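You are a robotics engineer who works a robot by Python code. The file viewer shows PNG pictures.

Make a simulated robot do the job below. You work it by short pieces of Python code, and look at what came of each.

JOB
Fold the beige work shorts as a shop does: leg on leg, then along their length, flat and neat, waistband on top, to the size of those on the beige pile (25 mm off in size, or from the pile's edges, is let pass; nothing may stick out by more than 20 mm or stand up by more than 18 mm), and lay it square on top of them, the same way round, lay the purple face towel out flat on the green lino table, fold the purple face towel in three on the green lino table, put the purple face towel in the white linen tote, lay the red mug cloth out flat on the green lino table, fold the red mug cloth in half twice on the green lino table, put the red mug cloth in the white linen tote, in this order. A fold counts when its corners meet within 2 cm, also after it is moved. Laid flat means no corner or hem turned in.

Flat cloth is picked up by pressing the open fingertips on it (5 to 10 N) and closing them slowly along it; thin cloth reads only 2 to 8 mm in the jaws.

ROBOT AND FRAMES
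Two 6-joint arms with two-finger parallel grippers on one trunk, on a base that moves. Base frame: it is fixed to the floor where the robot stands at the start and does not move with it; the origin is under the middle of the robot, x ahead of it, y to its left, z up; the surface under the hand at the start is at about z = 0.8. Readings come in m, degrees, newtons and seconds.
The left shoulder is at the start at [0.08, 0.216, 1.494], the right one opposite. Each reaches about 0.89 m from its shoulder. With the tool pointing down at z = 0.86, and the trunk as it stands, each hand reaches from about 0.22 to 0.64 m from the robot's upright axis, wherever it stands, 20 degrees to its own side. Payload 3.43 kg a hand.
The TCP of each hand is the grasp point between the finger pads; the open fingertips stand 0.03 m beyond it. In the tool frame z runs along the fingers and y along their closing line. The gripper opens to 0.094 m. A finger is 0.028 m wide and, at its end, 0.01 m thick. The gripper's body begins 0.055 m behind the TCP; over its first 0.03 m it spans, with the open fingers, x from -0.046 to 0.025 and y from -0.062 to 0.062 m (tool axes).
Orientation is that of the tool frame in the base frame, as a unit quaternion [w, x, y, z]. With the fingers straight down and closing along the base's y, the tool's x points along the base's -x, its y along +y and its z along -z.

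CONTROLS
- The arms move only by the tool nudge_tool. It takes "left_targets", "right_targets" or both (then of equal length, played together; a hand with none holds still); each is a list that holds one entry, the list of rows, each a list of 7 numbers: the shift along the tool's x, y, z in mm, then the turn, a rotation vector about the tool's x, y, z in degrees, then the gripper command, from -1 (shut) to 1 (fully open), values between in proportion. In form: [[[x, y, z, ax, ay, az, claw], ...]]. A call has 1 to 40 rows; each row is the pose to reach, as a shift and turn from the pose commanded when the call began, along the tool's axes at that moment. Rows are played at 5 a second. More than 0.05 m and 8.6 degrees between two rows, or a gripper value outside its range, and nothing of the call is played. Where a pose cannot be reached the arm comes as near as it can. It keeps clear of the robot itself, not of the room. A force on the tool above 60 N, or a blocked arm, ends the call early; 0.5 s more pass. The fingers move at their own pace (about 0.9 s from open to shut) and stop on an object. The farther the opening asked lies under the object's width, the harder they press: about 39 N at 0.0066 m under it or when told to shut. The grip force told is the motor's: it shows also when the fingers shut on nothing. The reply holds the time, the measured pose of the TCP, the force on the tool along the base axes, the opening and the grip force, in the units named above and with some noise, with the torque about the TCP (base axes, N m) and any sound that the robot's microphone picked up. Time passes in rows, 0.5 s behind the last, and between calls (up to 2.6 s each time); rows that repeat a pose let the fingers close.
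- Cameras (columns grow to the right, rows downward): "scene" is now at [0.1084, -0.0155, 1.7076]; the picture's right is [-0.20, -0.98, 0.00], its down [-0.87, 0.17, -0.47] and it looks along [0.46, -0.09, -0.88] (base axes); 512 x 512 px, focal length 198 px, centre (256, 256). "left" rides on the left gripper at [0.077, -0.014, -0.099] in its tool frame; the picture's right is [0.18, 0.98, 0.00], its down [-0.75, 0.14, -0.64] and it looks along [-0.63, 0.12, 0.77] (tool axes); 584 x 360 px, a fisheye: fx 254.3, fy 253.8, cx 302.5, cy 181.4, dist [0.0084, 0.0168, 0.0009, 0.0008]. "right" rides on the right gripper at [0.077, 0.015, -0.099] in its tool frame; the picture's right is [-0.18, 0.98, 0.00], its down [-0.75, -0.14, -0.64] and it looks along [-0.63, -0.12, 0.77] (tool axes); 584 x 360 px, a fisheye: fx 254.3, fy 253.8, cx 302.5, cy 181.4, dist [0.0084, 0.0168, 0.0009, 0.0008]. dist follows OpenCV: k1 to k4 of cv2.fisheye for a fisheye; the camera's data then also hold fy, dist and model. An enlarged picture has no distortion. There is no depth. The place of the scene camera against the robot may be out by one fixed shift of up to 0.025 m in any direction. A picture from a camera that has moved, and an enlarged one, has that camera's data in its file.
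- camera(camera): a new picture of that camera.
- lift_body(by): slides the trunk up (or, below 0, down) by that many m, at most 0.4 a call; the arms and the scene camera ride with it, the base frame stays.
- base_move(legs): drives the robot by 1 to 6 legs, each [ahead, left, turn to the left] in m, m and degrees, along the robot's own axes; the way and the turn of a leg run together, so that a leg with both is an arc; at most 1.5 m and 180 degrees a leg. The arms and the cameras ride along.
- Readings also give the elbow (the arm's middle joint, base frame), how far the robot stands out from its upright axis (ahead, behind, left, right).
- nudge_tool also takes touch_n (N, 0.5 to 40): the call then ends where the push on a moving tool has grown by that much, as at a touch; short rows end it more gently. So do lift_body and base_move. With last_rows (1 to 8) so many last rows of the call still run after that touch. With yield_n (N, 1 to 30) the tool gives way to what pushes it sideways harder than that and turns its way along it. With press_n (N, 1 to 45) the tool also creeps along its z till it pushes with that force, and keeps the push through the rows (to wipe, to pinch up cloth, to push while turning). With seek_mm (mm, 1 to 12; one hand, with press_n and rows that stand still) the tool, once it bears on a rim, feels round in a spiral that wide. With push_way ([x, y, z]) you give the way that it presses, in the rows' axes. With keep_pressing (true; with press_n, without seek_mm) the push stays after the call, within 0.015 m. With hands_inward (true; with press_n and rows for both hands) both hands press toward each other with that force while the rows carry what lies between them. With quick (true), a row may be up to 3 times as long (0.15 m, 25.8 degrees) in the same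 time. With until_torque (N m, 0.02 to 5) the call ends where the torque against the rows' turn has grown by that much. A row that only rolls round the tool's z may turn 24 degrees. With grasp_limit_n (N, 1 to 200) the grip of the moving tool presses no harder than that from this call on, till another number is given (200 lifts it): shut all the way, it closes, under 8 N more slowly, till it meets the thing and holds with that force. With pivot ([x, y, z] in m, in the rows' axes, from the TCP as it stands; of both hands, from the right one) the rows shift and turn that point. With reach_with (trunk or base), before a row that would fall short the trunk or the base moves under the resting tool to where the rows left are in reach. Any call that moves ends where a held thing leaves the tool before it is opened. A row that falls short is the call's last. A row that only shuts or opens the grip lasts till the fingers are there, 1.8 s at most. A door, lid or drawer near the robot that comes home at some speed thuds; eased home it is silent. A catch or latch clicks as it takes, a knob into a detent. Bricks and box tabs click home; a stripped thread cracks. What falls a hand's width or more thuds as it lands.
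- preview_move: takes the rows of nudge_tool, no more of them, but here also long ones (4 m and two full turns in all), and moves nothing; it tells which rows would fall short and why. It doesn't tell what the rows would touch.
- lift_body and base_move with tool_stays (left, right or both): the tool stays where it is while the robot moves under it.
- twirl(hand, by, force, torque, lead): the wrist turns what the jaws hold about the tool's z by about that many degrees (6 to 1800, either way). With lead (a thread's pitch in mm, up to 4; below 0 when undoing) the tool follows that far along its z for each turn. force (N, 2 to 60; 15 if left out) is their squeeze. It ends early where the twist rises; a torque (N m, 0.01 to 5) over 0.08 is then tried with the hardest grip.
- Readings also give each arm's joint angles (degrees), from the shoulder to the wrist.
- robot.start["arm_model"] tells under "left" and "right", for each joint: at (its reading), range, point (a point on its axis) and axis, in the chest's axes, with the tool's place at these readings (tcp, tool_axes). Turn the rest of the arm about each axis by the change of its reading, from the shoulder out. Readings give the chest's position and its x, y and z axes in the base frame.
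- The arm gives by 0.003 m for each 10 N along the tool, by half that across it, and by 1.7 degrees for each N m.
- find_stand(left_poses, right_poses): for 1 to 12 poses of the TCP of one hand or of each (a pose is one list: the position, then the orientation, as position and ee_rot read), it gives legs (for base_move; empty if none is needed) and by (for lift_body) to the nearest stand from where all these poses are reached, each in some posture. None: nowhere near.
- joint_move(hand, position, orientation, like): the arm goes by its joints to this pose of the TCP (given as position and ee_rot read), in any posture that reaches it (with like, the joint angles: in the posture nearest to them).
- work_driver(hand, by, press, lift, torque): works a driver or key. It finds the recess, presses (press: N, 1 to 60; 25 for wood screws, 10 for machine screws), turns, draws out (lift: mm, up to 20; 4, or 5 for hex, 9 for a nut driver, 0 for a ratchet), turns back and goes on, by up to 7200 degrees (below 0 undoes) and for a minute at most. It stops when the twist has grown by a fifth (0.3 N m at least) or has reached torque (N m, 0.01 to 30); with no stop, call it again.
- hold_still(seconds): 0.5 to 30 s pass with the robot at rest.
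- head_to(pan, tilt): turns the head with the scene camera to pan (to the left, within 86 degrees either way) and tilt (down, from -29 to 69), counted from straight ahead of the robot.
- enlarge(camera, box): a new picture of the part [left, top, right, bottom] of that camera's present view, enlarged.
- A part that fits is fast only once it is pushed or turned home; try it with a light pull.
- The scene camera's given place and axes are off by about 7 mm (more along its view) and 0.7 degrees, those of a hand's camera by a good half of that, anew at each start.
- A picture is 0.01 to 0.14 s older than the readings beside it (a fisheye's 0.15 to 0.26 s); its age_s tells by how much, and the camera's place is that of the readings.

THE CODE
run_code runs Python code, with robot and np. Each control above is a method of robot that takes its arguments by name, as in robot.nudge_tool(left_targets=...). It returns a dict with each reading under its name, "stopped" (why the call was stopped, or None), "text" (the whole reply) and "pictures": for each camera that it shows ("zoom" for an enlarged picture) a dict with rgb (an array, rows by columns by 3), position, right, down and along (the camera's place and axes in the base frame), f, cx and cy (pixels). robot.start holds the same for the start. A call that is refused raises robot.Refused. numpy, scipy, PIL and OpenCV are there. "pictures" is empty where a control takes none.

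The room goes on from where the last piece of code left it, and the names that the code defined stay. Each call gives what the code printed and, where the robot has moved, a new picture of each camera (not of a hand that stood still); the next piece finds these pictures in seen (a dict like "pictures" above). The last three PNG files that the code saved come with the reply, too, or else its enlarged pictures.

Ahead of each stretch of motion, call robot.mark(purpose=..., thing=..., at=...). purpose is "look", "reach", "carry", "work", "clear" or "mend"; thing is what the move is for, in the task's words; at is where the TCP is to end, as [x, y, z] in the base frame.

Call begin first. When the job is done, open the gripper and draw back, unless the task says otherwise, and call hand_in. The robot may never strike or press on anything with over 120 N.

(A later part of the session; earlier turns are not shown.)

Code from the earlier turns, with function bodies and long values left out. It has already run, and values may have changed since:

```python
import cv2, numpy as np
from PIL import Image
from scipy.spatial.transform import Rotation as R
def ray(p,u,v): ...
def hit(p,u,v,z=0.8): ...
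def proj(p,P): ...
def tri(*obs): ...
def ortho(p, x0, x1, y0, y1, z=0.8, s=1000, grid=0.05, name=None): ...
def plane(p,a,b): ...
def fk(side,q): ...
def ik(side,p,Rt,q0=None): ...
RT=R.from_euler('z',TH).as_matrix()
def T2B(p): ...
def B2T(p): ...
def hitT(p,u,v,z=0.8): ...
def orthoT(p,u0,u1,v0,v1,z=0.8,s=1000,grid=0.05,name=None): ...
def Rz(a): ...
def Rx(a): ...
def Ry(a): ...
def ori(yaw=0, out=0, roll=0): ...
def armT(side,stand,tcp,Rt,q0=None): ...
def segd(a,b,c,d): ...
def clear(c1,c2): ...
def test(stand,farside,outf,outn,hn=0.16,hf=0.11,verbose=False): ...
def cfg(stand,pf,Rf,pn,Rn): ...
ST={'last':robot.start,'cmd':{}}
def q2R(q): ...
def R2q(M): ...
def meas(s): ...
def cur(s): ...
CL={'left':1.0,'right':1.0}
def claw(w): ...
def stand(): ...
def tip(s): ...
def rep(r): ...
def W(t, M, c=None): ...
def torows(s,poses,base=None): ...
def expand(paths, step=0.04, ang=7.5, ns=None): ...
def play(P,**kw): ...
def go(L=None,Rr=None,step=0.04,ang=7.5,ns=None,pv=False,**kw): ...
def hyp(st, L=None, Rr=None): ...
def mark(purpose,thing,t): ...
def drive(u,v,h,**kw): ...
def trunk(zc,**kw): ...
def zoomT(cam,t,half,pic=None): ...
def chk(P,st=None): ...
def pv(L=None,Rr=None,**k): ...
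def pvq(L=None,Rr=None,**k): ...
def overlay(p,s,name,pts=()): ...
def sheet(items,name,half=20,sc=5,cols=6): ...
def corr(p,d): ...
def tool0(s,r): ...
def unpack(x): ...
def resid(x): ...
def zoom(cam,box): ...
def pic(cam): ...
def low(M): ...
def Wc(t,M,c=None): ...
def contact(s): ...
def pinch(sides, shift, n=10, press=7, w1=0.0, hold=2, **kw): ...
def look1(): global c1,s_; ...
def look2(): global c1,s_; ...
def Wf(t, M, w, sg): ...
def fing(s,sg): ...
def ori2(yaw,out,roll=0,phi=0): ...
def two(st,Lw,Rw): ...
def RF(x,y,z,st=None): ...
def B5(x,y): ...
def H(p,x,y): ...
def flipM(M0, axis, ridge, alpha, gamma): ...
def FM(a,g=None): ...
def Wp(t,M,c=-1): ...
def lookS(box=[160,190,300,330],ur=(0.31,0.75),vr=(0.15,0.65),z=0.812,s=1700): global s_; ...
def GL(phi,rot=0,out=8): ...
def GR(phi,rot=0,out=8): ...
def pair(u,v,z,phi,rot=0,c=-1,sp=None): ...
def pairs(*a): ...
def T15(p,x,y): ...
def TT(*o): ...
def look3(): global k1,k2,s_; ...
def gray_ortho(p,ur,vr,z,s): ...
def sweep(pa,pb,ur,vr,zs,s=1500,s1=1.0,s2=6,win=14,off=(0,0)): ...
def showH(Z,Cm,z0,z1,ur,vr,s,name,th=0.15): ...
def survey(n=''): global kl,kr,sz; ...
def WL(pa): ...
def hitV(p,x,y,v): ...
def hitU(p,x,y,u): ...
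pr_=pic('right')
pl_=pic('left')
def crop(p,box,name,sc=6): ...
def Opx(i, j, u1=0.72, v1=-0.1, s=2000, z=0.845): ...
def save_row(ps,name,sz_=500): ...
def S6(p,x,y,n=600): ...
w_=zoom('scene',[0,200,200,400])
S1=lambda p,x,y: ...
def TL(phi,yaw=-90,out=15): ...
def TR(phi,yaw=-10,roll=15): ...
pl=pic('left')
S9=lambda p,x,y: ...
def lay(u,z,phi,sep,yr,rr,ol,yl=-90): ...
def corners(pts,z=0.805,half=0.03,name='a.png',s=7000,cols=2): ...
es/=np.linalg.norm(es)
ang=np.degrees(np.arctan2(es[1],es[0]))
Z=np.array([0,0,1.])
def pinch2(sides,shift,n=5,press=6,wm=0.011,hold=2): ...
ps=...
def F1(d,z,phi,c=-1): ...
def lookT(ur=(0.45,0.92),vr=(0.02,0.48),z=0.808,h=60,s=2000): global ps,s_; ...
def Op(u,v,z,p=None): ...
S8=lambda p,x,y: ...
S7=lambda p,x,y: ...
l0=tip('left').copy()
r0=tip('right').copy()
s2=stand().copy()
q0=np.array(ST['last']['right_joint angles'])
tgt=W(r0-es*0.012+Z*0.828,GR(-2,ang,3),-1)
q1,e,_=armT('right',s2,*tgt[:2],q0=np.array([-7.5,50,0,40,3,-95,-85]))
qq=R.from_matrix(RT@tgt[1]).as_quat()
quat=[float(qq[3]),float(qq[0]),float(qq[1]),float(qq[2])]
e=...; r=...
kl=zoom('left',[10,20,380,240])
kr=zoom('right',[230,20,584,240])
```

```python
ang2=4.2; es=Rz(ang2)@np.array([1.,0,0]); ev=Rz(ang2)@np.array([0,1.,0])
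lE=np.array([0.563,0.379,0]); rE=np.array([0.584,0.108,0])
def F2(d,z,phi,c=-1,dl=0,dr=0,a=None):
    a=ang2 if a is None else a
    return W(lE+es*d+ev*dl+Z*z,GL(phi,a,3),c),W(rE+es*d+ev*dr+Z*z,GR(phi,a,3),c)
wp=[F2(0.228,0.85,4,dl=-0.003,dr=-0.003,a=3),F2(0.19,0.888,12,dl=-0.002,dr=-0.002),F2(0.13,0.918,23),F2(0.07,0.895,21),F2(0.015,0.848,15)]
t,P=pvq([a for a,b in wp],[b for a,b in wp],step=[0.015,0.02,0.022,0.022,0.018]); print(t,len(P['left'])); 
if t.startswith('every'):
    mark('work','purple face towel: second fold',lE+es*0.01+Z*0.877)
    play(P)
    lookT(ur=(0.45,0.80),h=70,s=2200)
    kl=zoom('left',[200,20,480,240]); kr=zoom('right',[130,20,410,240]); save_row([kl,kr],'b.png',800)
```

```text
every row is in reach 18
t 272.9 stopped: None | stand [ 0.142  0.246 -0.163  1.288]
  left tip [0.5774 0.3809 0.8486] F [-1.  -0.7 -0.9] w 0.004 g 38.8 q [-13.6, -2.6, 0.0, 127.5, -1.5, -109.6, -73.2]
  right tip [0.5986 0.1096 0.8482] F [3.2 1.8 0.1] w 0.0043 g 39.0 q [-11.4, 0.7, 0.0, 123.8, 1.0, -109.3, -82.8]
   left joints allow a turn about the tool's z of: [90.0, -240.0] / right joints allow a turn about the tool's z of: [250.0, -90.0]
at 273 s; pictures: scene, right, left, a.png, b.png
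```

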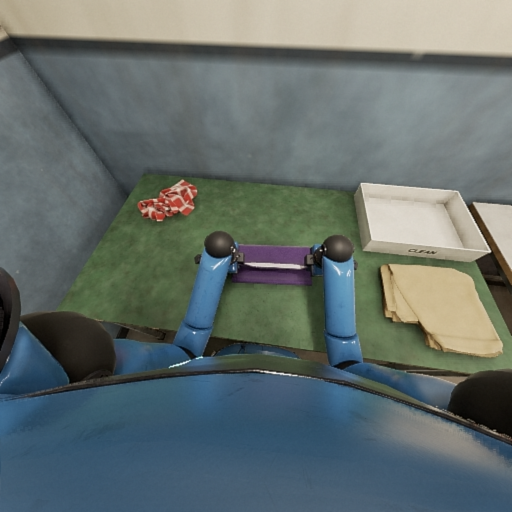

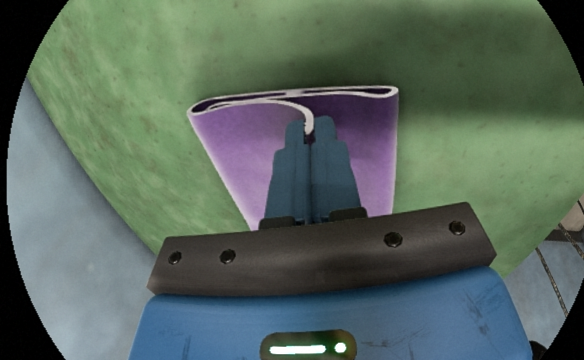

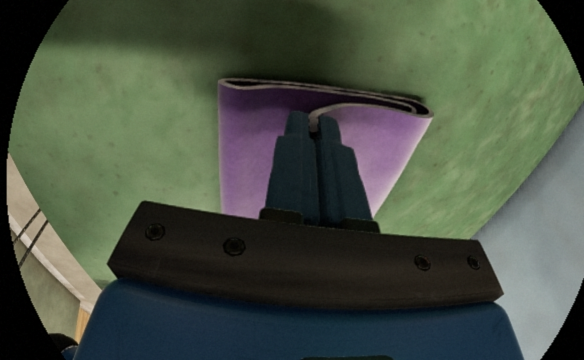

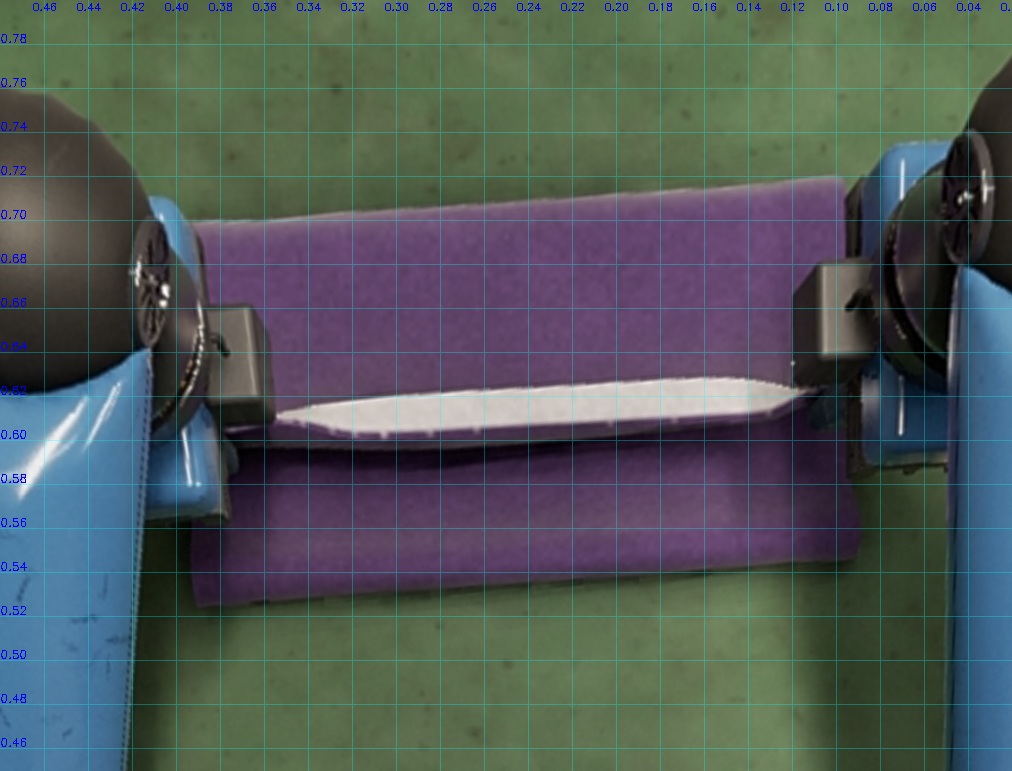

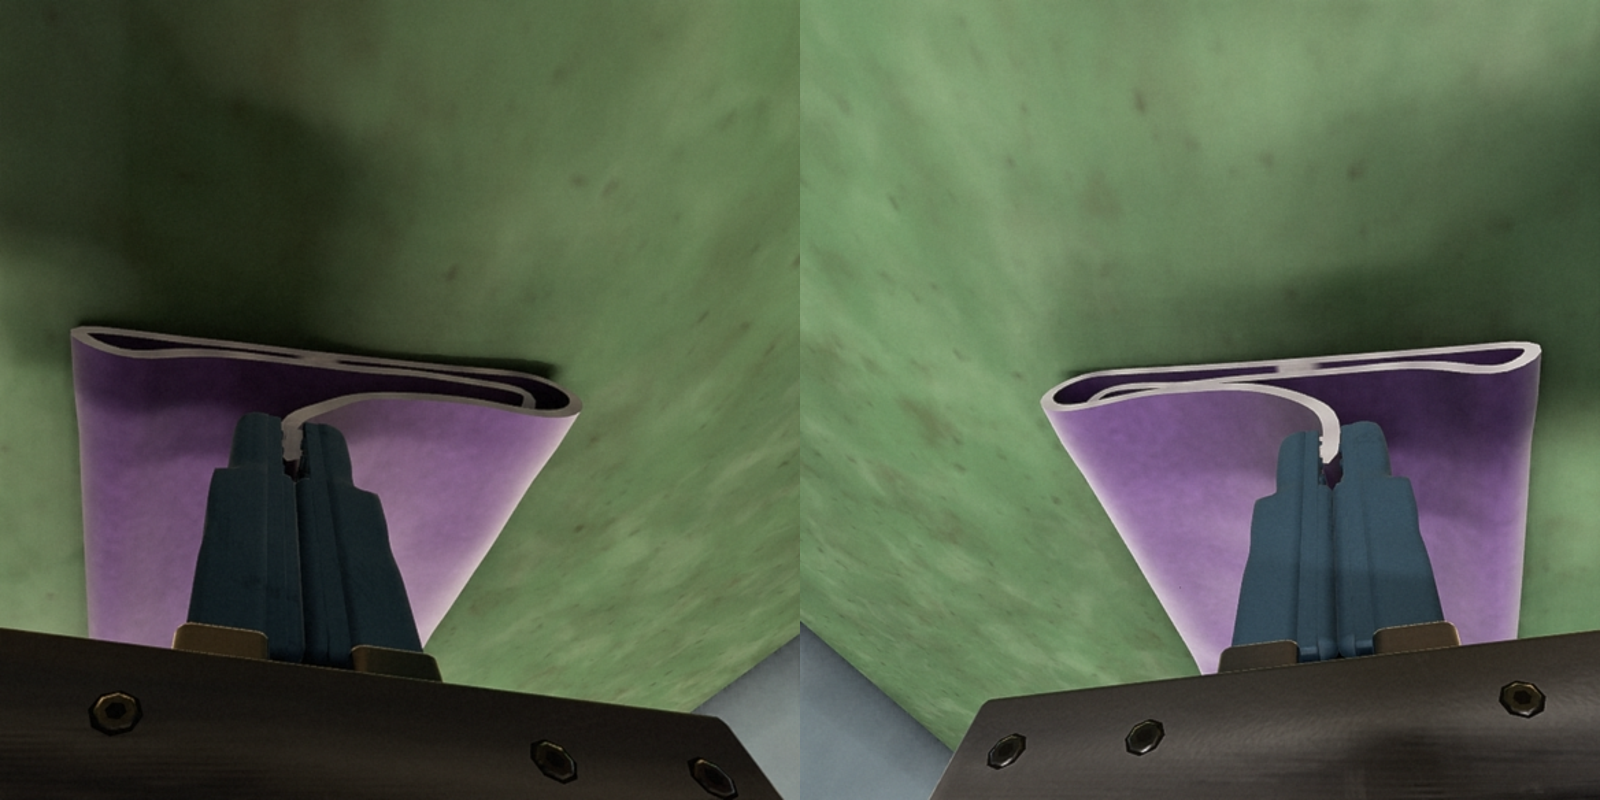

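```python
c1=claw(0.034)
def F2(d,z,phi,c=-1,dd=0.003): return W(lE+es*d+Z*z,GL(phi,ang2,3),c),W(rE+es*(d-dd)+Z*z,GR(phi,ang2,3),c)
wp=[F2(-0.002,0.832,13),F2(-0.016,0.830,13,c1),F2(-0.016,0.830,13,c1),F2(-0.042,0.835,15,c1),F2(-0.06,0.872,26,claw(0.045))]
t,P=pvq([a for a,b in wp],[b for a,b in wp],step=[0.009,0.01,0.01,0.012,0.018],ns=[0,3,2,0,0]); print(t,len(P['left'])); chk(P)
if t.startswith('every'):
    mark('work','purple face towel: second fold',lE-es*0.073+Z*0.9)
    play(P)
    lookT(ur=(0.45,0.80),h=70,s=2200)
    kl=zoom('left',[250,20,470,200]); kr=zoom('right',[140,20,360,200]); save_row([kl,kr],'b.png',800)
```

```text
every row is in reach 14
0 [ -14.   -3.  127.   -2. -109.  -73.] 0.0 [ -11.   -0.  124.    1. -109.  -83.] 0.0 clear 0.181 elb 0.92 0.93
1 [ -14.   -4.  127.   -2. -109.  -72.] 0.0 [ -11.   -1.  124.    1. -109.  -83.] 0.0 clear 0.181 elb 0.92 0.92
2 [ -14.   -5.  127.   -1. -109.  -72.] 0.0 [ -11.   -2.  124.    1. -109.  -83.] 0.0 clear 0.181 elb 0.92 0.92
3 [ -15.   -6.  128.   -1. -109.  -72.] 0.0 [ -12.   -3.  125.    1. -109.  -83.] 0.0 clear 0.181 elb 0.92 0.92
4 [ -15.   -6.  128.   -2. -109.  -72.] 0.0 [ -12.   -4.  125.    1. -108.  -82.] 0.0 clear 0.181 elb 0.92 0.92
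5 [ -15.   -7.  129.   -2. -108.  -71.] 0.0 [ -12.   -4.  126.    1. -108.  -82.] 0.0 clear 0.181 elb 0.92 0.92
6 [ -15.   -7.  129.   -2. -108.  -71.] 0.0 [ -12.   -4.  126.    1. -108.  -82.] 0.0 clear 0.181 elb 0.92 0.92
7 [ -15.   -7.  129.   -2. -108.  -71.] 0.0 [ -12.   -4.  126.    1. -108.  -82.] 0.0 clear 0.181 elb 0.92 0.92
8 [ -16.   -9.  131.   -2. -108.  -71.] 0.0 [ -12.   -6.  128.    1. -108.  -82.] 0.0 clear 0.181 elb 0.92 0.92
9 [ -17.  -10.  132.   -2. -107.  -70.] 0.0 [ -12.   -8.  130.    1. -107.  -82.] 0.0 clear 0.181 elb 0.92 0.92
10 [ -18.  -12.  134.   -3. -107.  -69.] 0.0 [ -13.  -10.  132.    1. -107.  -82.] 0.0 clear 0.181 elb 0.93 0.92
11 [ -20.  -15.  138.   -5. -105.  -68.] 0.0 [ -13.  -12.  136.    0. -104.  -81.] 0.0 clear 0.181 elb 0.93 0.93
12 [ -22.  -17.  141.   -7. -102.  -67.] 0.0 [ -14.  -15.  139.   -1. -102.  -81.] 0.0 clear 0.181 elb 0.93 0.93
13 [ -25.  -20.  144.  -10. -100.  -65.] 0.0 [-15. -18. 143.  -2. -99. -81.] 0.0 clear 0.181 elb 0.93 0.93
t 276.2 stopped: None | stand [ 0.141  0.246 -0.163  1.288]
  left tip [0.5028 0.3751 0.8734] F [ 0.9 -0.3 -0.7] w 0.0449 g 0.1 q [-24.3, -19.5, 0.0, 144.3, -9.3, -100.3, -65.8]
  right tip [0.5207 0.1037 0.8729] F [ 1.3  0.3 -0.9] w 0.0452 g 0.0 q [-15.3, -17.6, 0.0, 142.9, -1.9, -99.5, -80.3]
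   left joints allow a turn about the tool's z of: [100.0, -230.0] / right joints allow a turn about the tool's z of: [250.0, -90.0]
at 276 s; pictures: scene, right, left, a.png, b.png
```

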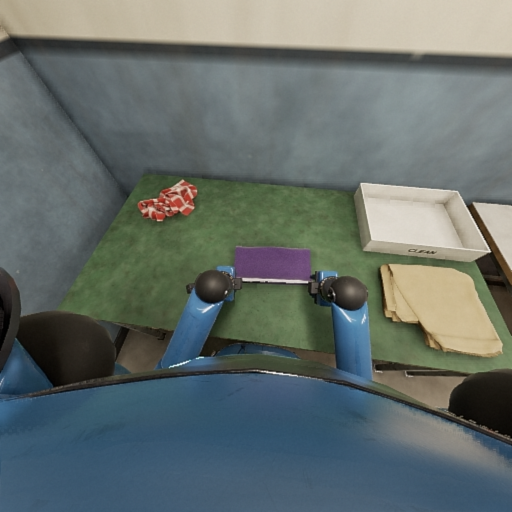

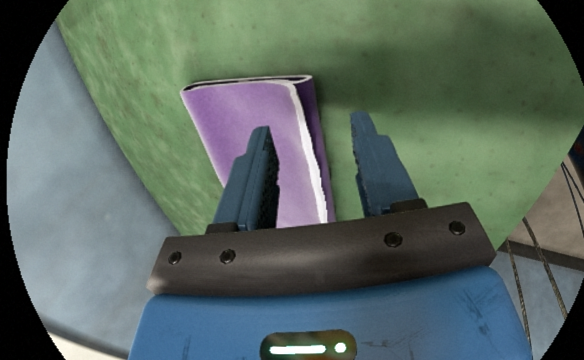

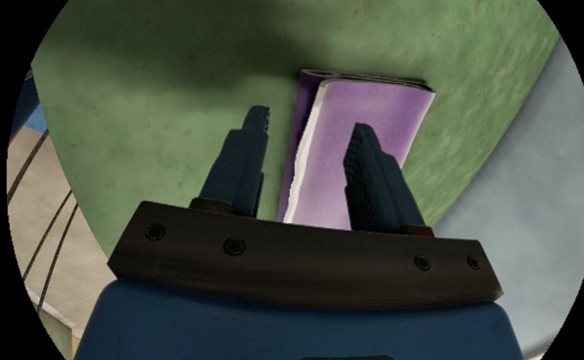

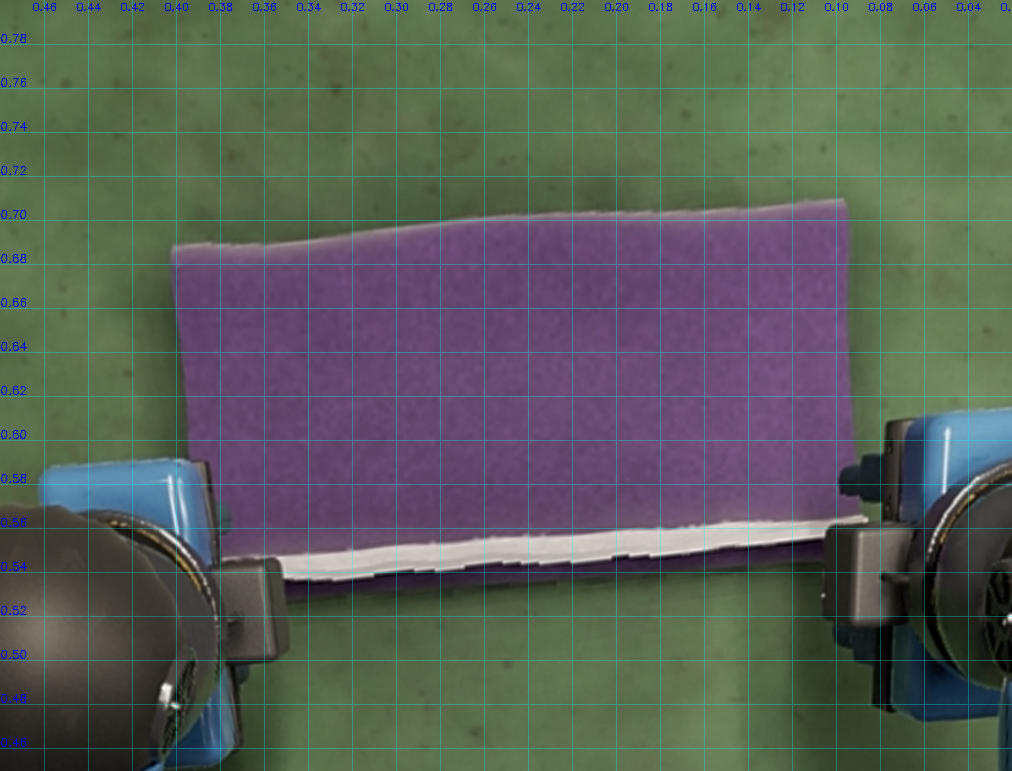

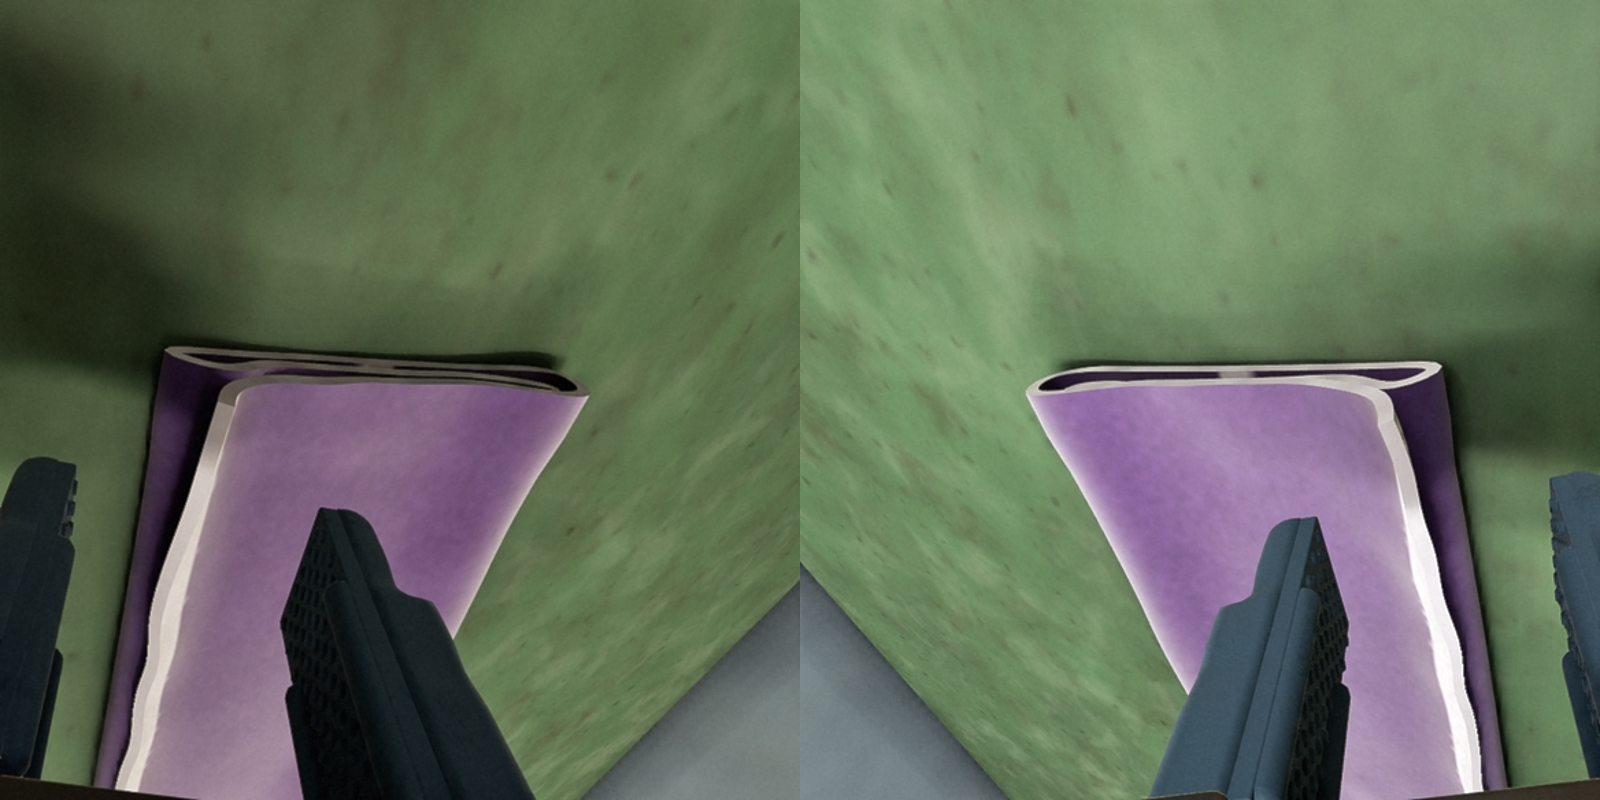

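```python
kl2=zoom('left',[280,55,350,125]); kr2=zoom('right',[265,55,335,125]); 
x,y=proj(ps,T2B([0.55,0.1,0.82])); sR=zoom('scene',[x-17,y-17,x+17,y+17])
x,y=proj(ps,T2B([0.53,0.38,0.82])); sL=zoom('scene',[x-17,y-17,x+17,y+17])
save_row([sL,kl2],'a.png',700); save_row([sR,kr2],'b.png',700)
kl3=zoom('left',[380,55,450,125]); kr3=zoom('right',[165,55,235,125]); save_row([kl3,kr3],'c.png',700)
```

```text
at 276 s; pictures: a.png, b.png, c.png
```

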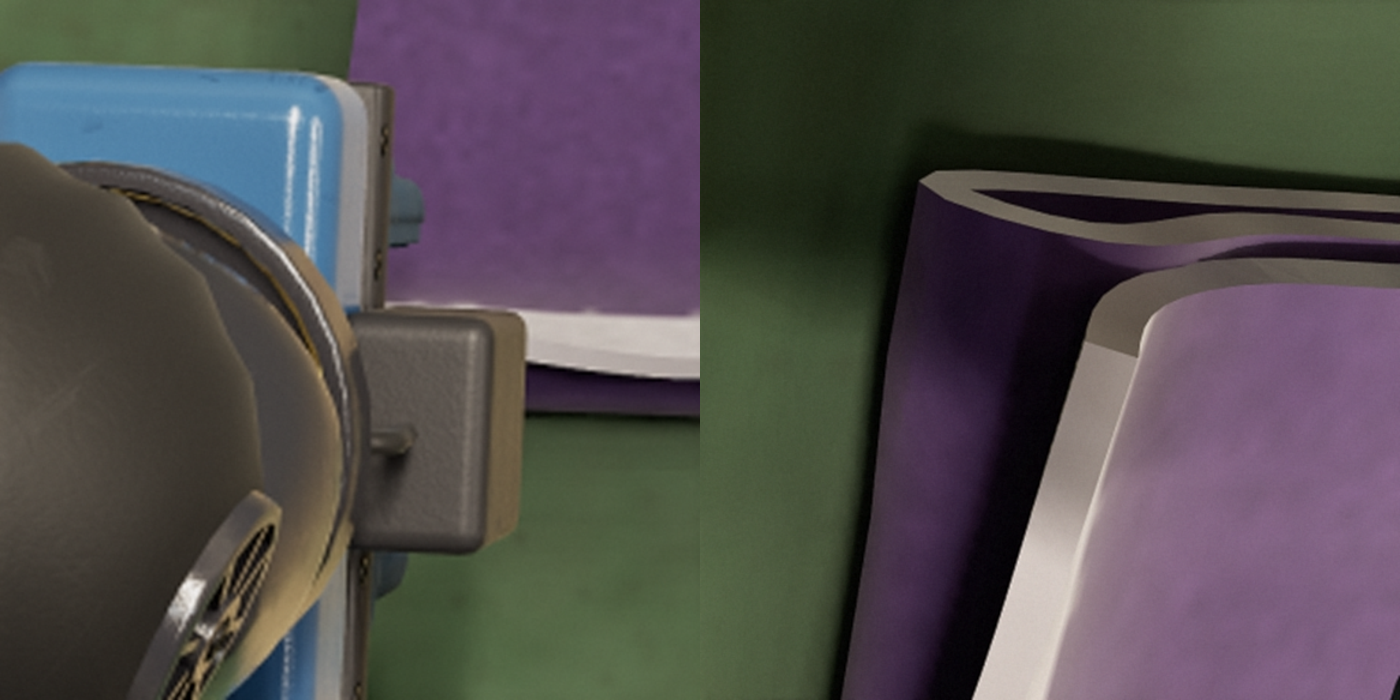

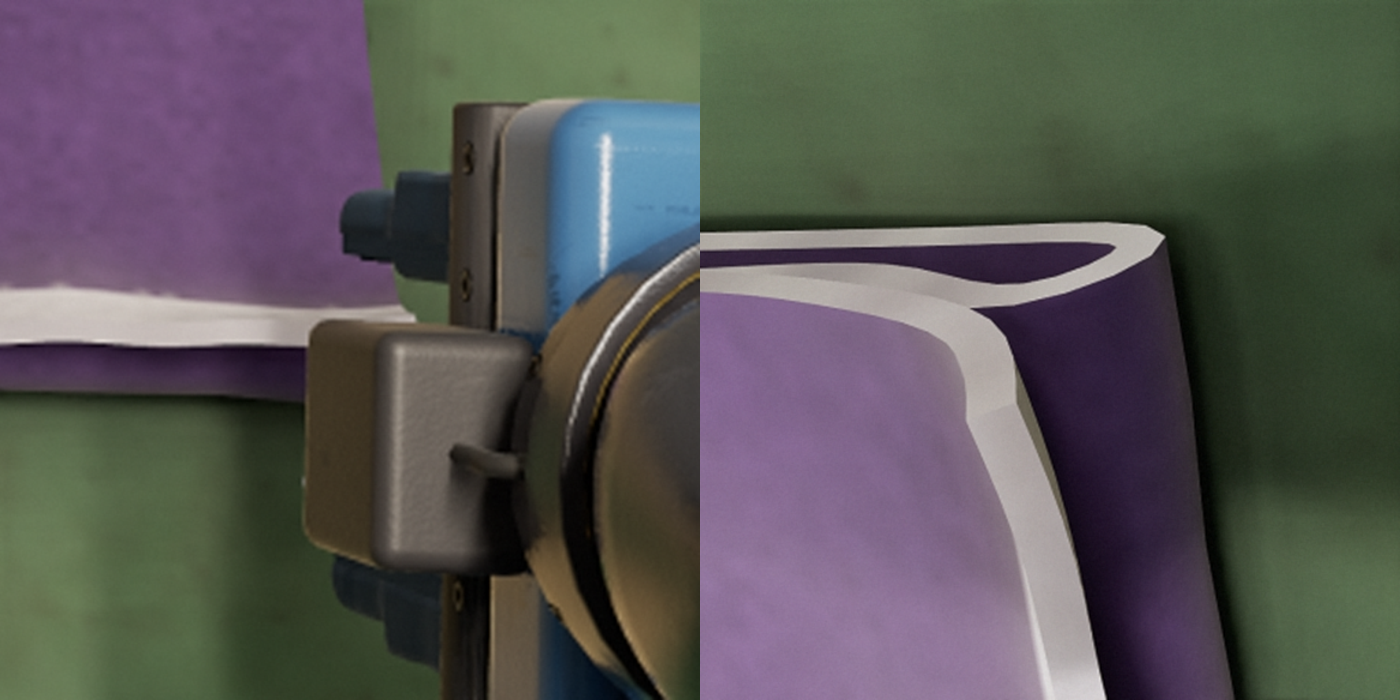

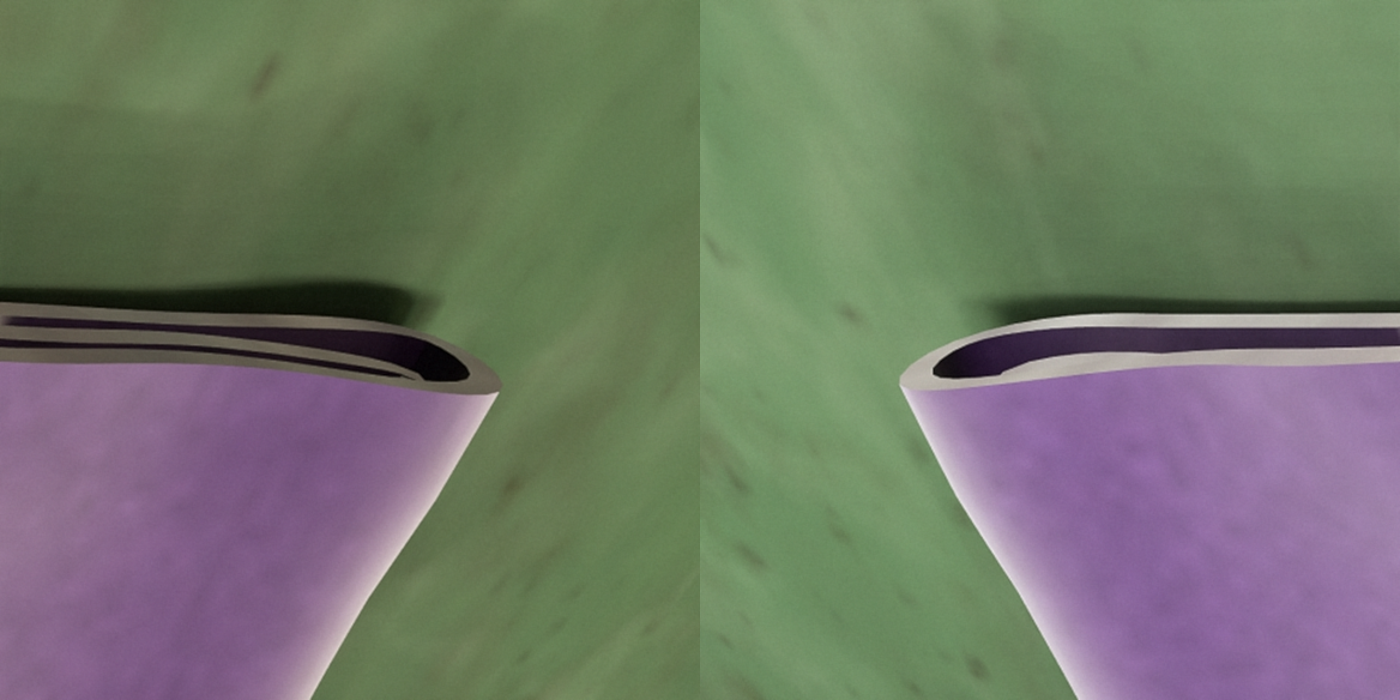

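```python
print('R corner',TT(S7(sR,415,318),S7(kr2,315,402)))
for nm,p,q,v in [('L fold',kl2,(222,180),0.390),('L hem',kl2,(388,342),0.390),('L loop top',kl2,(420,245),0.392),('L far',kl3,(500,388),0.397),('L hem1',kl3,(425,378),0.395),('R fold',kr2,(465,238),0.094),('R hem',kr2,(315,402),0.094),('R loop top',kr2,(290,307),0.095),('R far',kr3,(200,383),0.103),('R hem1',kr3,(300,375),0.105)]:
    print(nm,hitV(*S7(p,*q),v))
```

```text
R corner (array([0.5485, 0.0934, 0.8386]), [[-1.1, 4.2], [-11.1, -0.3]])
L fold [0.5293 0.39   0.7997]
L hem [0.5288 0.39   0.8321]
L loop top [0.5399 0.392  0.8162]
L far [0.6921 0.397  0.8161]
L hem1 [0.6851 0.395  0.8093]
R fold [0.5487 0.094  0.806 ]
R hem [0.5481 0.094  0.8373]
R loop top [0.5595 0.095  0.8197]
R far [0.6961 0.103  0.8285]
R hem1 [0.6874 0.105  0.82  ]
at 276 s; pictures: none, as the robot has not moved
```

```python
pv_={}
for k,v in list(globals().items()):
    if isinstance(v,dict) and 'rgb' in v and 'position' in v and v['rgb'].shape[0]==360:
        pv_[k]=v; print(k,B2T(v['position']).round(3),B2T(v['along']).round(2))
print([k for k in robot.start.keys()])
print(robot.start.get('text','')[:1500])
```

```text
pl [0.449 0.844 1.201] [ 0.49 -0.81 -0.33]
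pr [0.381 0.512 1.17 ] [ 1.   -0.03 -0.09]
pr_ [ 0.462 -0.534  0.937] [-0.4   0.81 -0.43]
pl_ [ 0.455 -0.224  0.931] [-0.52 -0.74 -0.42]
['stopped', 'text', 'clock', 'left_position', 'left_ee_rot', 'left_force', 'left_ft_torque', 'left_gripper_width', 'left_grip_force', 'left_joint angles', 'left_elbow', 'right_position', 'right_ee_rot', 'right_force', 'right_ft_torque', 'right_gripper_width', 'right_grip_force', 'right_joint angles', 'right_elbow', 'trunk travel left (down, up)', 'robot x, y, heading', 'stands out', 'chest position', 'chest axes', 'head pan, tilt', 'pictures', 'arm_model']
clock: 0.0
left_position: [0.5797, 0.2672, 1.0828]
left_ee_rot: [0.0, 0.0, 1.0, 0.0]
left_force: [0.0, 0.0, 0.0]
left_ft_torque: [0.0, 0.0, 0.0]
left_gripper_width: 0.0941
left_grip_force: 0.0
left_joint angles: [5.9, 27.1, 0.0, 87.7, 0.0, -114.8, -5.9]
left_elbow: [0.277, 0.236, 1.188]
right_position: [0.4488, -0.1055, 1.0348]
right_ee_rot: [0.0, -0.001, 1.0, 0.0]
right_force: [0.0, 0.0, 0.0]
right_ft_torque: [0.0, 0.0, 0.0]
right_gripper_width: 0.0941
right_grip_force: 0.1
right_joint angles: [-16.6, 7.1, 0.0, 108.1, 0.0, -115.1, 16.5]
right_elbow: [0.158, -0.192, 1.139]
trunk travel left (down, up): [-0.825, 0.015]
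robot x, y, heading: [0.0016, -0.0055, 0.2]
stands out: [0.63, 0.33, 0.33, 0.3]
chest position: [0.0004, 0.0, 1.4937]
chest axes: [[1.0, 0.0, -0.0002], [0.0, 1.0, 0.0], [0.0002, 0.0, 1.0]]
head pan, tilt: [-11.3, 62.2]
at 276 s; pictures: none, as the robot has not moved
```

```python
Image.fromarray(np.vstack([np.array(Image.fromarray(p['rgb']).resize((1168,720),Image.BICUBIC)) for p in (pr_,pl_)])).save('a.png')
Image.fromarray(pl['rgb']).resize((1168,720),Image.BICUBIC).save('b.png')
```

```text
at 276 s; pictures: a.png, b.png
```

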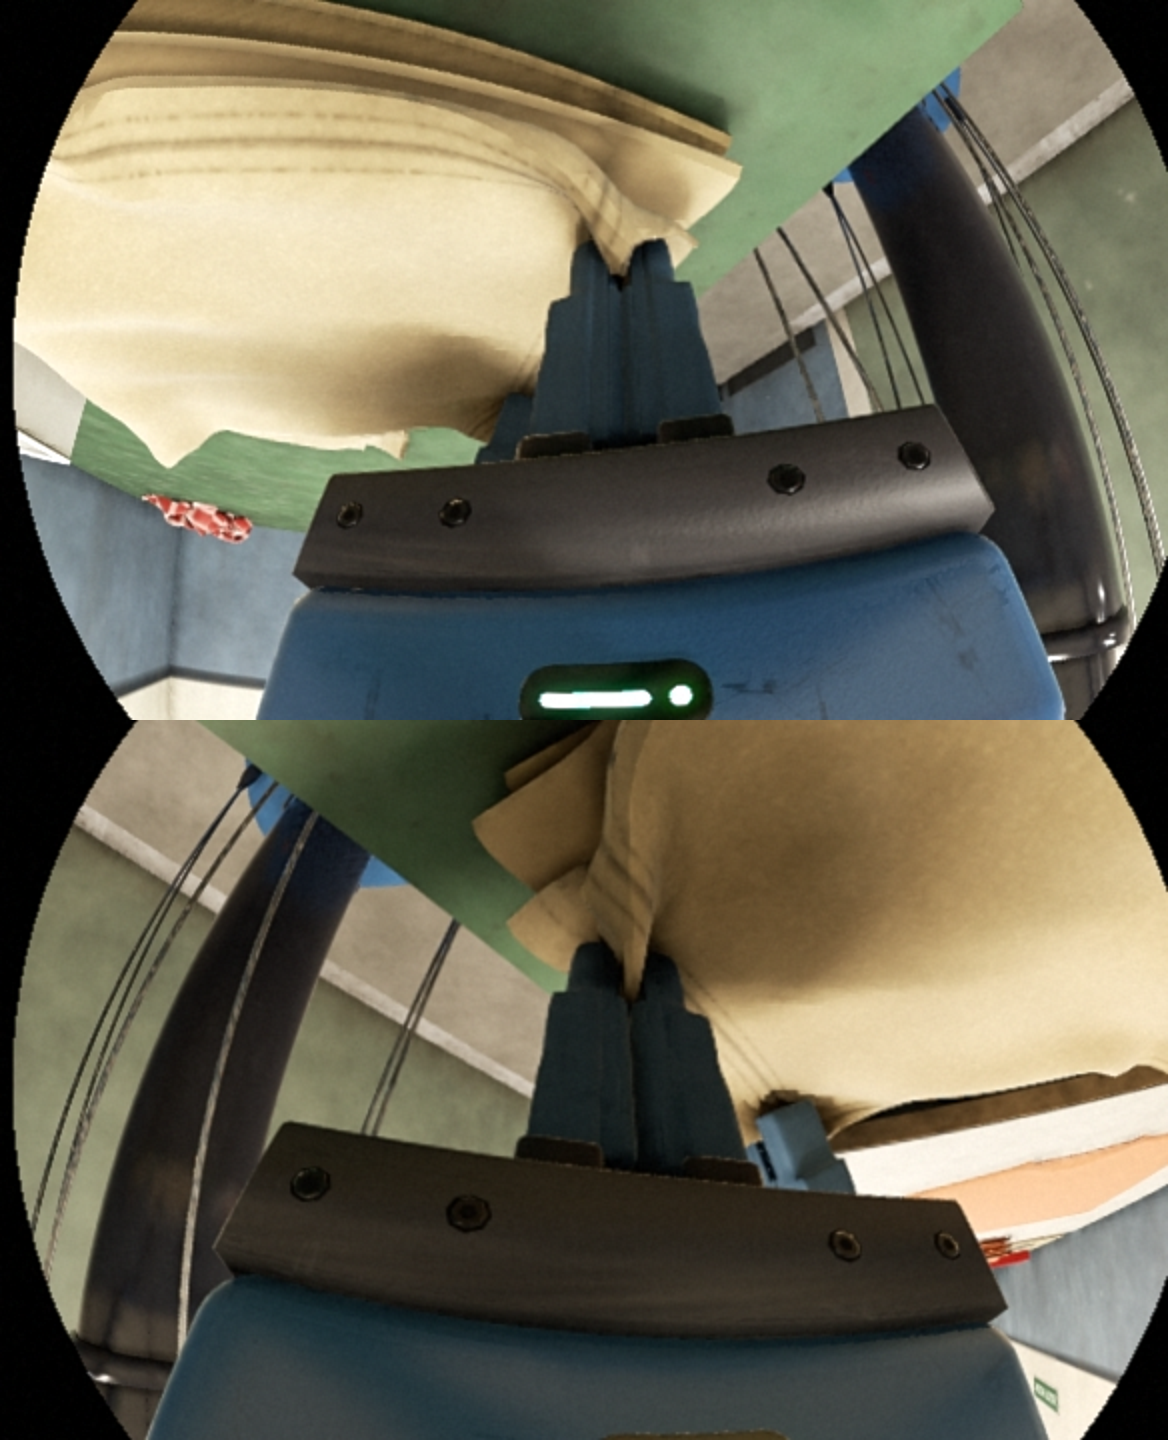

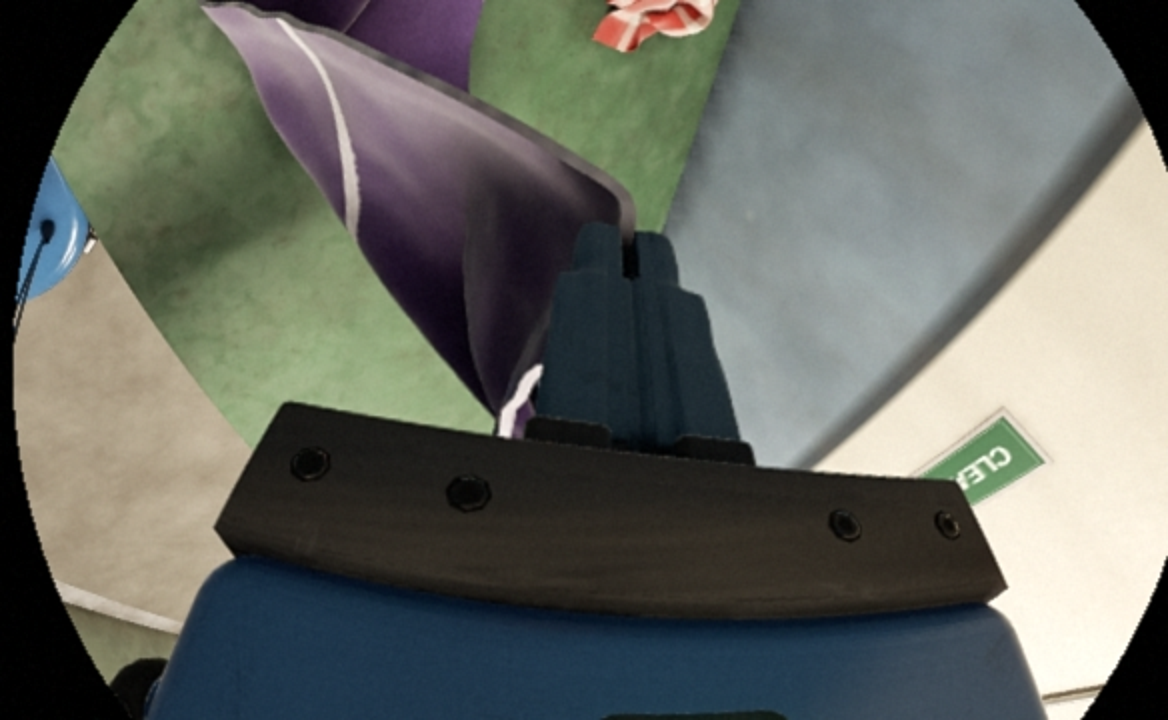

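```python
for z in (0.05,0.15,0.25,0.33):
    print(z,[(hitT(*H(pl,*q),z)[:2]-[-0.028,0.574]).round(3).tolist() for q in ((88,226),(80,255),(60,283),(30,297),(48,232),(96,238))])
# leg, from the scene camera now
pp=pic('scene'); print(proj(pp,T2B([0.375,-0.47,0.0])),proj(w_,T2B([0.375,0.955,0.0]))*2)
print('left leg foot',hitT(*S1(w_,556,556),0.0),hitT(*S1(w_,575,531),0.0))
```

```text
0.05 [[0.15, -0.314], [0.097, -0.367], [0.018, -0.404], [-0.063, -0.393], [0.066, -0.278], [0.151, -0.35]]
0.15 [[0.178, -0.263], [0.13, -0.312], [0.058, -0.345], [-0.016, -0.335], [0.101, -0.23], [0.179, -0.296]]
0.25 [[0.207, -0.212], [0.163, -0.256], [0.097, -0.286], [0.031, -0.278], [0.137, -0.183], [0.207, -0.242]]
0.33 [[0.229, -0.172], [0.189, -0.212], [0.129, -0.24], [0.068, -0.232], [0.166, -0.145], [0.23, -0.199]]
[369.0527 363.9371] [563.0014 549.6454]
left leg foot [0.3645 0.9626 0.    ] [0.4069 0.9514 0.    ]
at 276 s; pictures: none, as the robot has not moved
```

```python
tz=zoom('scene',[345,160,495,275]); Image.fromarray(tz['rgb']).resize((1024,1024),Image.BICUBIC).save('a.png')
orthoT(tz,0.68,1.10,-0.60,-0.08,0.88,s=1800,grid=0.02,name='b.png')
for st_ in [(0.125,-0.16,-12,1.34),(0.125,-0.16,-12,1.38),(0.14,-0.15,0,1.33)]:
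    print(st_)
    for u,z,phi in [(0.85,0.812,15),(0.85,0.812,22),(0.90,0.87,25),(0.98,0.97,42),(0.99,1.0,45)]:
        print(' ',u,z,phi,end=' '); two(np.array(st_),W([u,-0.18,z],GL(phi,0,3)),W([u,-0.45,z],GR(phi,0,3)))
```

```text
(0.125, -0.16, -12, 1.34)
  0.85 0.812 15 L [ -8.  40.  48.  -2. -73. -70.] 0.0 R [  -5.   58.   12.    6.  -54. -100.] 15.4 clear 0.178 elb 1.09
  0.85 0.812 22 L [ -9.  34.  57.  -5. -69. -68.] 0.0 R [  -5.   55.   18.    7.  -51. -101.] 0.0 clear 0.179 elb 1.06
  0.9 0.87 25 L [ -8.  42.  53.  -6. -70. -70.] 0.0 R [  -5.   62.   12.    7.  -49. -101.] 10.2 clear 0.178 elb 1.09
  0.98 0.97 42 L [ -7.  47.  54. -11. -60. -70.] 0.0 R [  -6.   67.   12.   11.  -37. -104.] 11.6 clear 0.178 elb 1.12
  0.99 1.0 45 L [ -7.  48.  56. -12. -61. -70.] 0.0 R [  -6.   69.   13.   12.  -37. -104.] 7.5 clear 0.179 elb 1.12
(0.125, -0.16, -12, 1.38)
  0.85 0.812 15 L [ -8.  43.  35.  -3. -63. -69.] 0.0 R [  -5.   55.   13.    6.  -48. -100.] 30.5 clear 0.177 elb 1.14
  0.85 0.812 22 L [ -9.  36.  46.  -6. -61. -67.] 0.0 R [  -5.   54.   12.    8.  -43. -102.] 15.6 clear 0.178 elb 1.11
  0.9 0.87 25 L [ -8.  43.  43.  -6. -62. -69.] 0.0 R [  -6.   59.   12.    8.  -43. -101.] 23.7 clear 0.177 elb 1.14
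  0.98 0.97 42 L [ -7.  47.  47. -12. -53. -68.] 0.0 R [  -6.   64.   12.   12.  -33. -105.] 22.9 clear 0.177 elb 1.16
  0.99 1.0 45 L [ -7.  47.  50. -13. -54. -68.] 0.0 R [  -6.   66.   12.   13.  -32. -105.] 17.7 clear 0.178 elb 1.16
(0.14, -0.15, 0, 1.33)
  0.85 0.812 15 L [-22.  54.  23.  -3. -62. -67.] 0.0 R [  10.   40.   50.    6.  -76. -101.] 0.0 clear 0.179 elb 1.15
  0.85 0.812 22 L [-23.  44.  41.  -6. -64. -66.] 0.0 R [  10.   34.   59.    7.  -72. -102.] 0.0 clear 0.179 elb 1.09
  0.9 0.87 25 L [-22.  53.  33.  -7. -62. -67.] 0.0 R [   9.   42.   54.    7.  -72. -101.] 0.0 clear 0.179 elb 1.14
  0.98 0.97 42 L [-21.  58.  33. -14. -52. -65.] 0.0 R [   9.   48.   55.   10.  -61. -102.] 0.0 clear 0.179 elb 1.17
  0.99 1.0 45 L [-21.  58.  37. -15. -53. -66.] 0.0 R [   9.   48.   57.   11.  -61. -102.] 0.0 clear 0.179 elb 1.17
at 276 s; pictures: a.png, b.png
```

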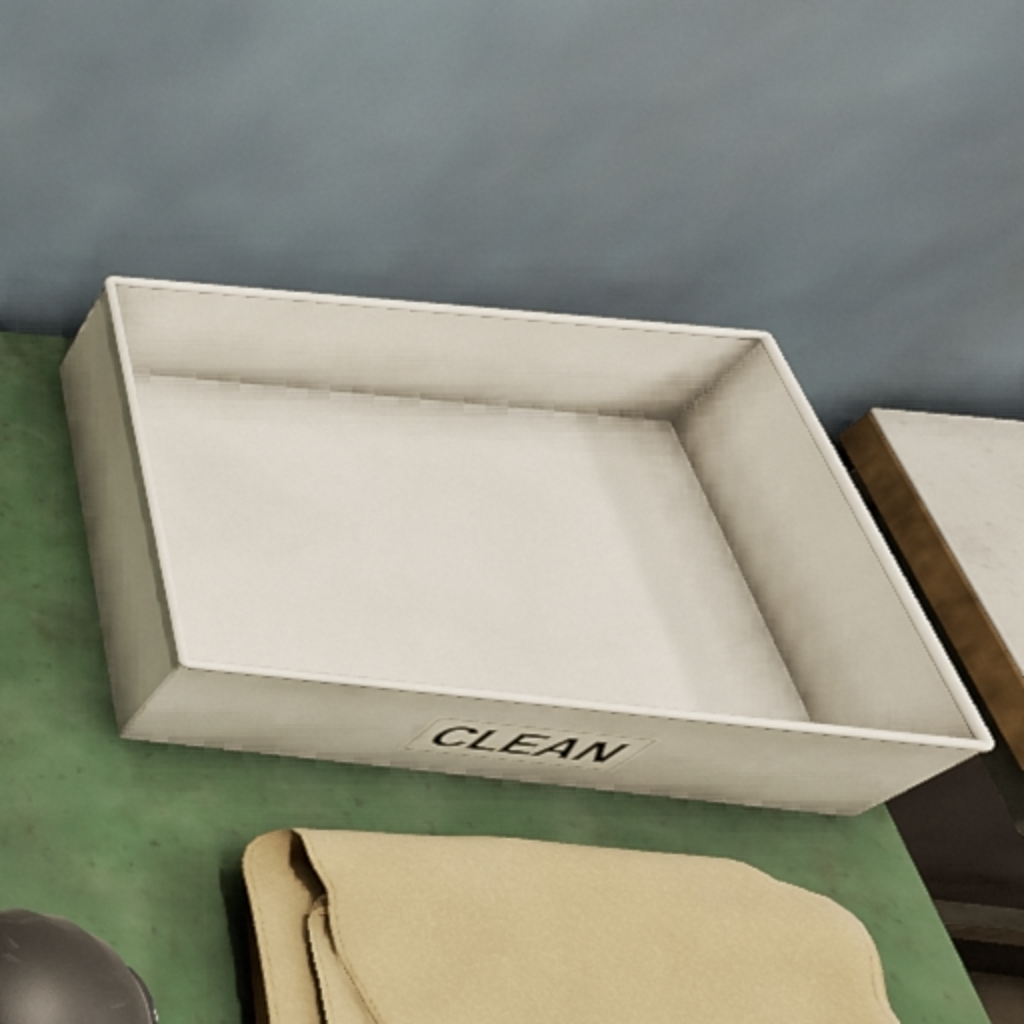

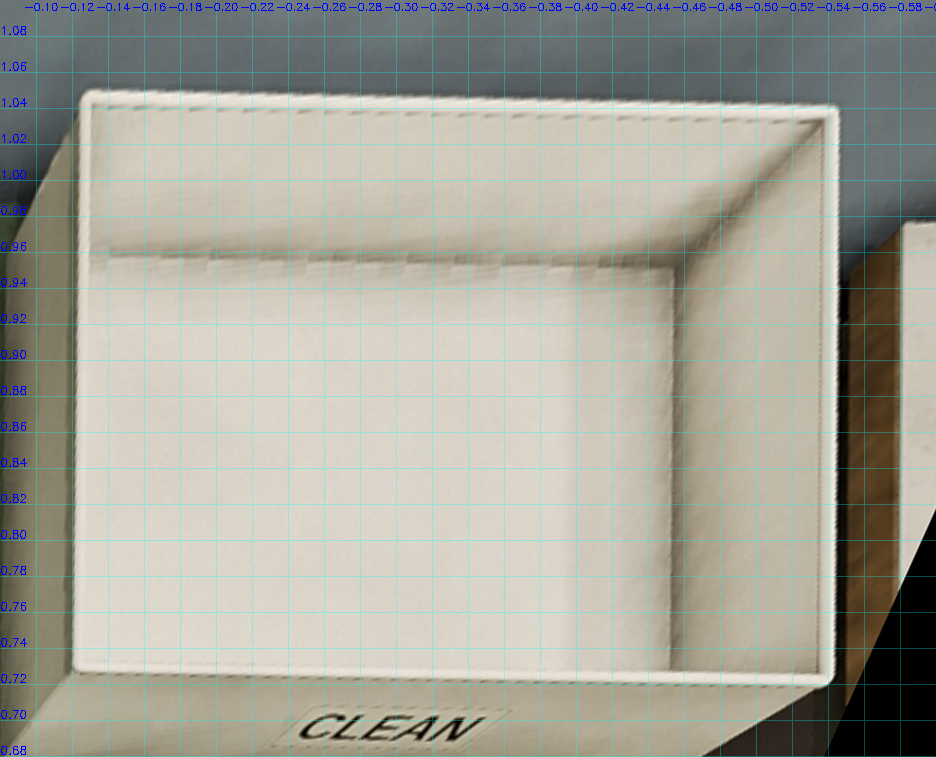

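```python
def PT(u,z,phi,c): return W([u,0.3775,z],GL(phi,ang2,3),c),W([u+0.020,0.1065,z],GR(phi,ang2,3),c)
wp=[PT(0.535,0.864,19,claw(0.01)),PT(0.549,0.848,16,-1)]
t,P=pvq([a for a,b in wp],[b for a,b in wp],step=0.016); print(t)
a,b=PT(0.539,0.806,12,-1); t2,P2=pvq([a],[b]); print(t2); chk(P2)
if t.startswith('every') and t2.startswith('every'):
    mark('work','purple face towel: pat the hem corners flat',[0.533,0.377,0.84])
    play(P)
    go([a],[b],step=0.009,touch_n=7)
    play({s:[(*cur(s),-1)]*4 for s in ('left','right')},press_n=10)
    wp=[PT(0.539,0.83,13,-1),PT(0.535,0.868,19,claw(0.05))]
    mark('clear','purple face towel',[0.525,0.377,0.896])
    go([a for a,b in wp],[b for a,b in wp],step=0.016)
    lookT(ur=(0.45,0.80),h=70,s=2200)
    kl=zoom('left',[230,20,450,200]); kr=zoom('right',[160,20,380,200]); save_row([kl,kr],'b.png',800)
```

```text
every row is in reach
every row is in reach
0 [ -19.  -14.  136.   -5. -103.  -69.] 0.0 [ -13.  -12.  134.    0. -102.  -82.] 0.0 clear 0.181 elb 0.93 0.93
1 [ -16.   -9.  126.   -1. -105.  -71.] 0.0 [ -12.   -6.  123.    1. -105.  -82.] 0.0 clear 0.181 elb 0.92 0.92
t 277.8 stopped: None | stand [ 0.142  0.246 -0.163  1.288]
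  left tip [0.5487 0.378  0.8491] F [-1.5 -1.9 -0.5] w 0.0 g 30.1 q [-16.0, -7.4, 0.0, 132.3, -2.7, -108.8, -71.5]
  right tip [0.5685 0.1069 0.849 ] F [ 0.5  0.4 -0.2] w 0.0 g 29.7 q [-12.1, -4.5, 0.0, 129.4, 0.8, -108.6, -82.2]
   left joints allow a turn about the tool's z of: [100.0, -240.0] / right joints allow a turn about the tool's z of: [250.0, -90.0]
t 280.2 stopped: stopped in row 5 (right hand): the force on the tool changed by as much as was asked; the commanded pose now lies on the row's line, as far along as the tool got | stand [ 0.141  0.246 -0.163  1.288]
  left tip [0.5395 0.378  0.8112] F [ 0.5 -2.7  1.1] w 0.0 g 30.5 q [-15.7, -9.2, 0.0, 127.2, -1.5, -105.3, -71.0]
  right tip [0.5597 0.1073 0.8109] F [2.9 1.  3.7] w 0.0 g 30.6 q [-12.3, -6.2, 0.0, 124.2, 1.0, -105.3, -81.9]
   left joints allow a turn about the tool's z of: [100.0, -240.0] / right joints allow a turn about the tool's z of: [250.0, -90.0] / stopped in row 5 (right hand): the force on the tool changed by as much as was asked; the commanded pose now lies on the row's line, as far along as the tool got
t 281.2 stopped: None | stand [ 0.14   0.246 -0.169  1.288]
  left tip [0.5398 0.3778 0.8091] F [-0.1 -3.1  8.9] w 0.0 g 30.2 q [-15.6, -9.2, 0.0, 126.7, -1.5, -104.6, -71.0]
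  right tip [0.56   0.1073 0.8095] F [1.3 0.9 8.3] w 0.0 g 30.6 q [-12.3, -6.1, 0.0, 123.8, 1.0, -104.8, -81.9]
   left joints allow a turn about the tool's z of: [100.0, -240.0] / right joints allow a turn about the tool's z of: [250.0, -90.0]
t 282.8 stopped: None | stand [ 0.142  0.246 -0.163  1.288]
  left tip [0.5361 0.3776 0.8641] F [ 0.6  0.2 -1.8] w 0.0505 g 0.0 q [-18.0, -9.8, 0.0, 137.0, -4.6, -108.6, -70.1]
  right tip [0.5564 0.1061 0.8641] F [ 0.3 -0.4 -0.1] w 0.0498 g 0.0 q [-12.4, -7.0, 0.0, 134.4, 0.7, -108.5, -82.3]
   left joints allow a turn about the tool's z of: [100.0, -240.0] / right joints allow a turn about the tool's z of: [250.0, -90.0]
at 283 s; pictures: scene, right, left, a.png, b.png
```

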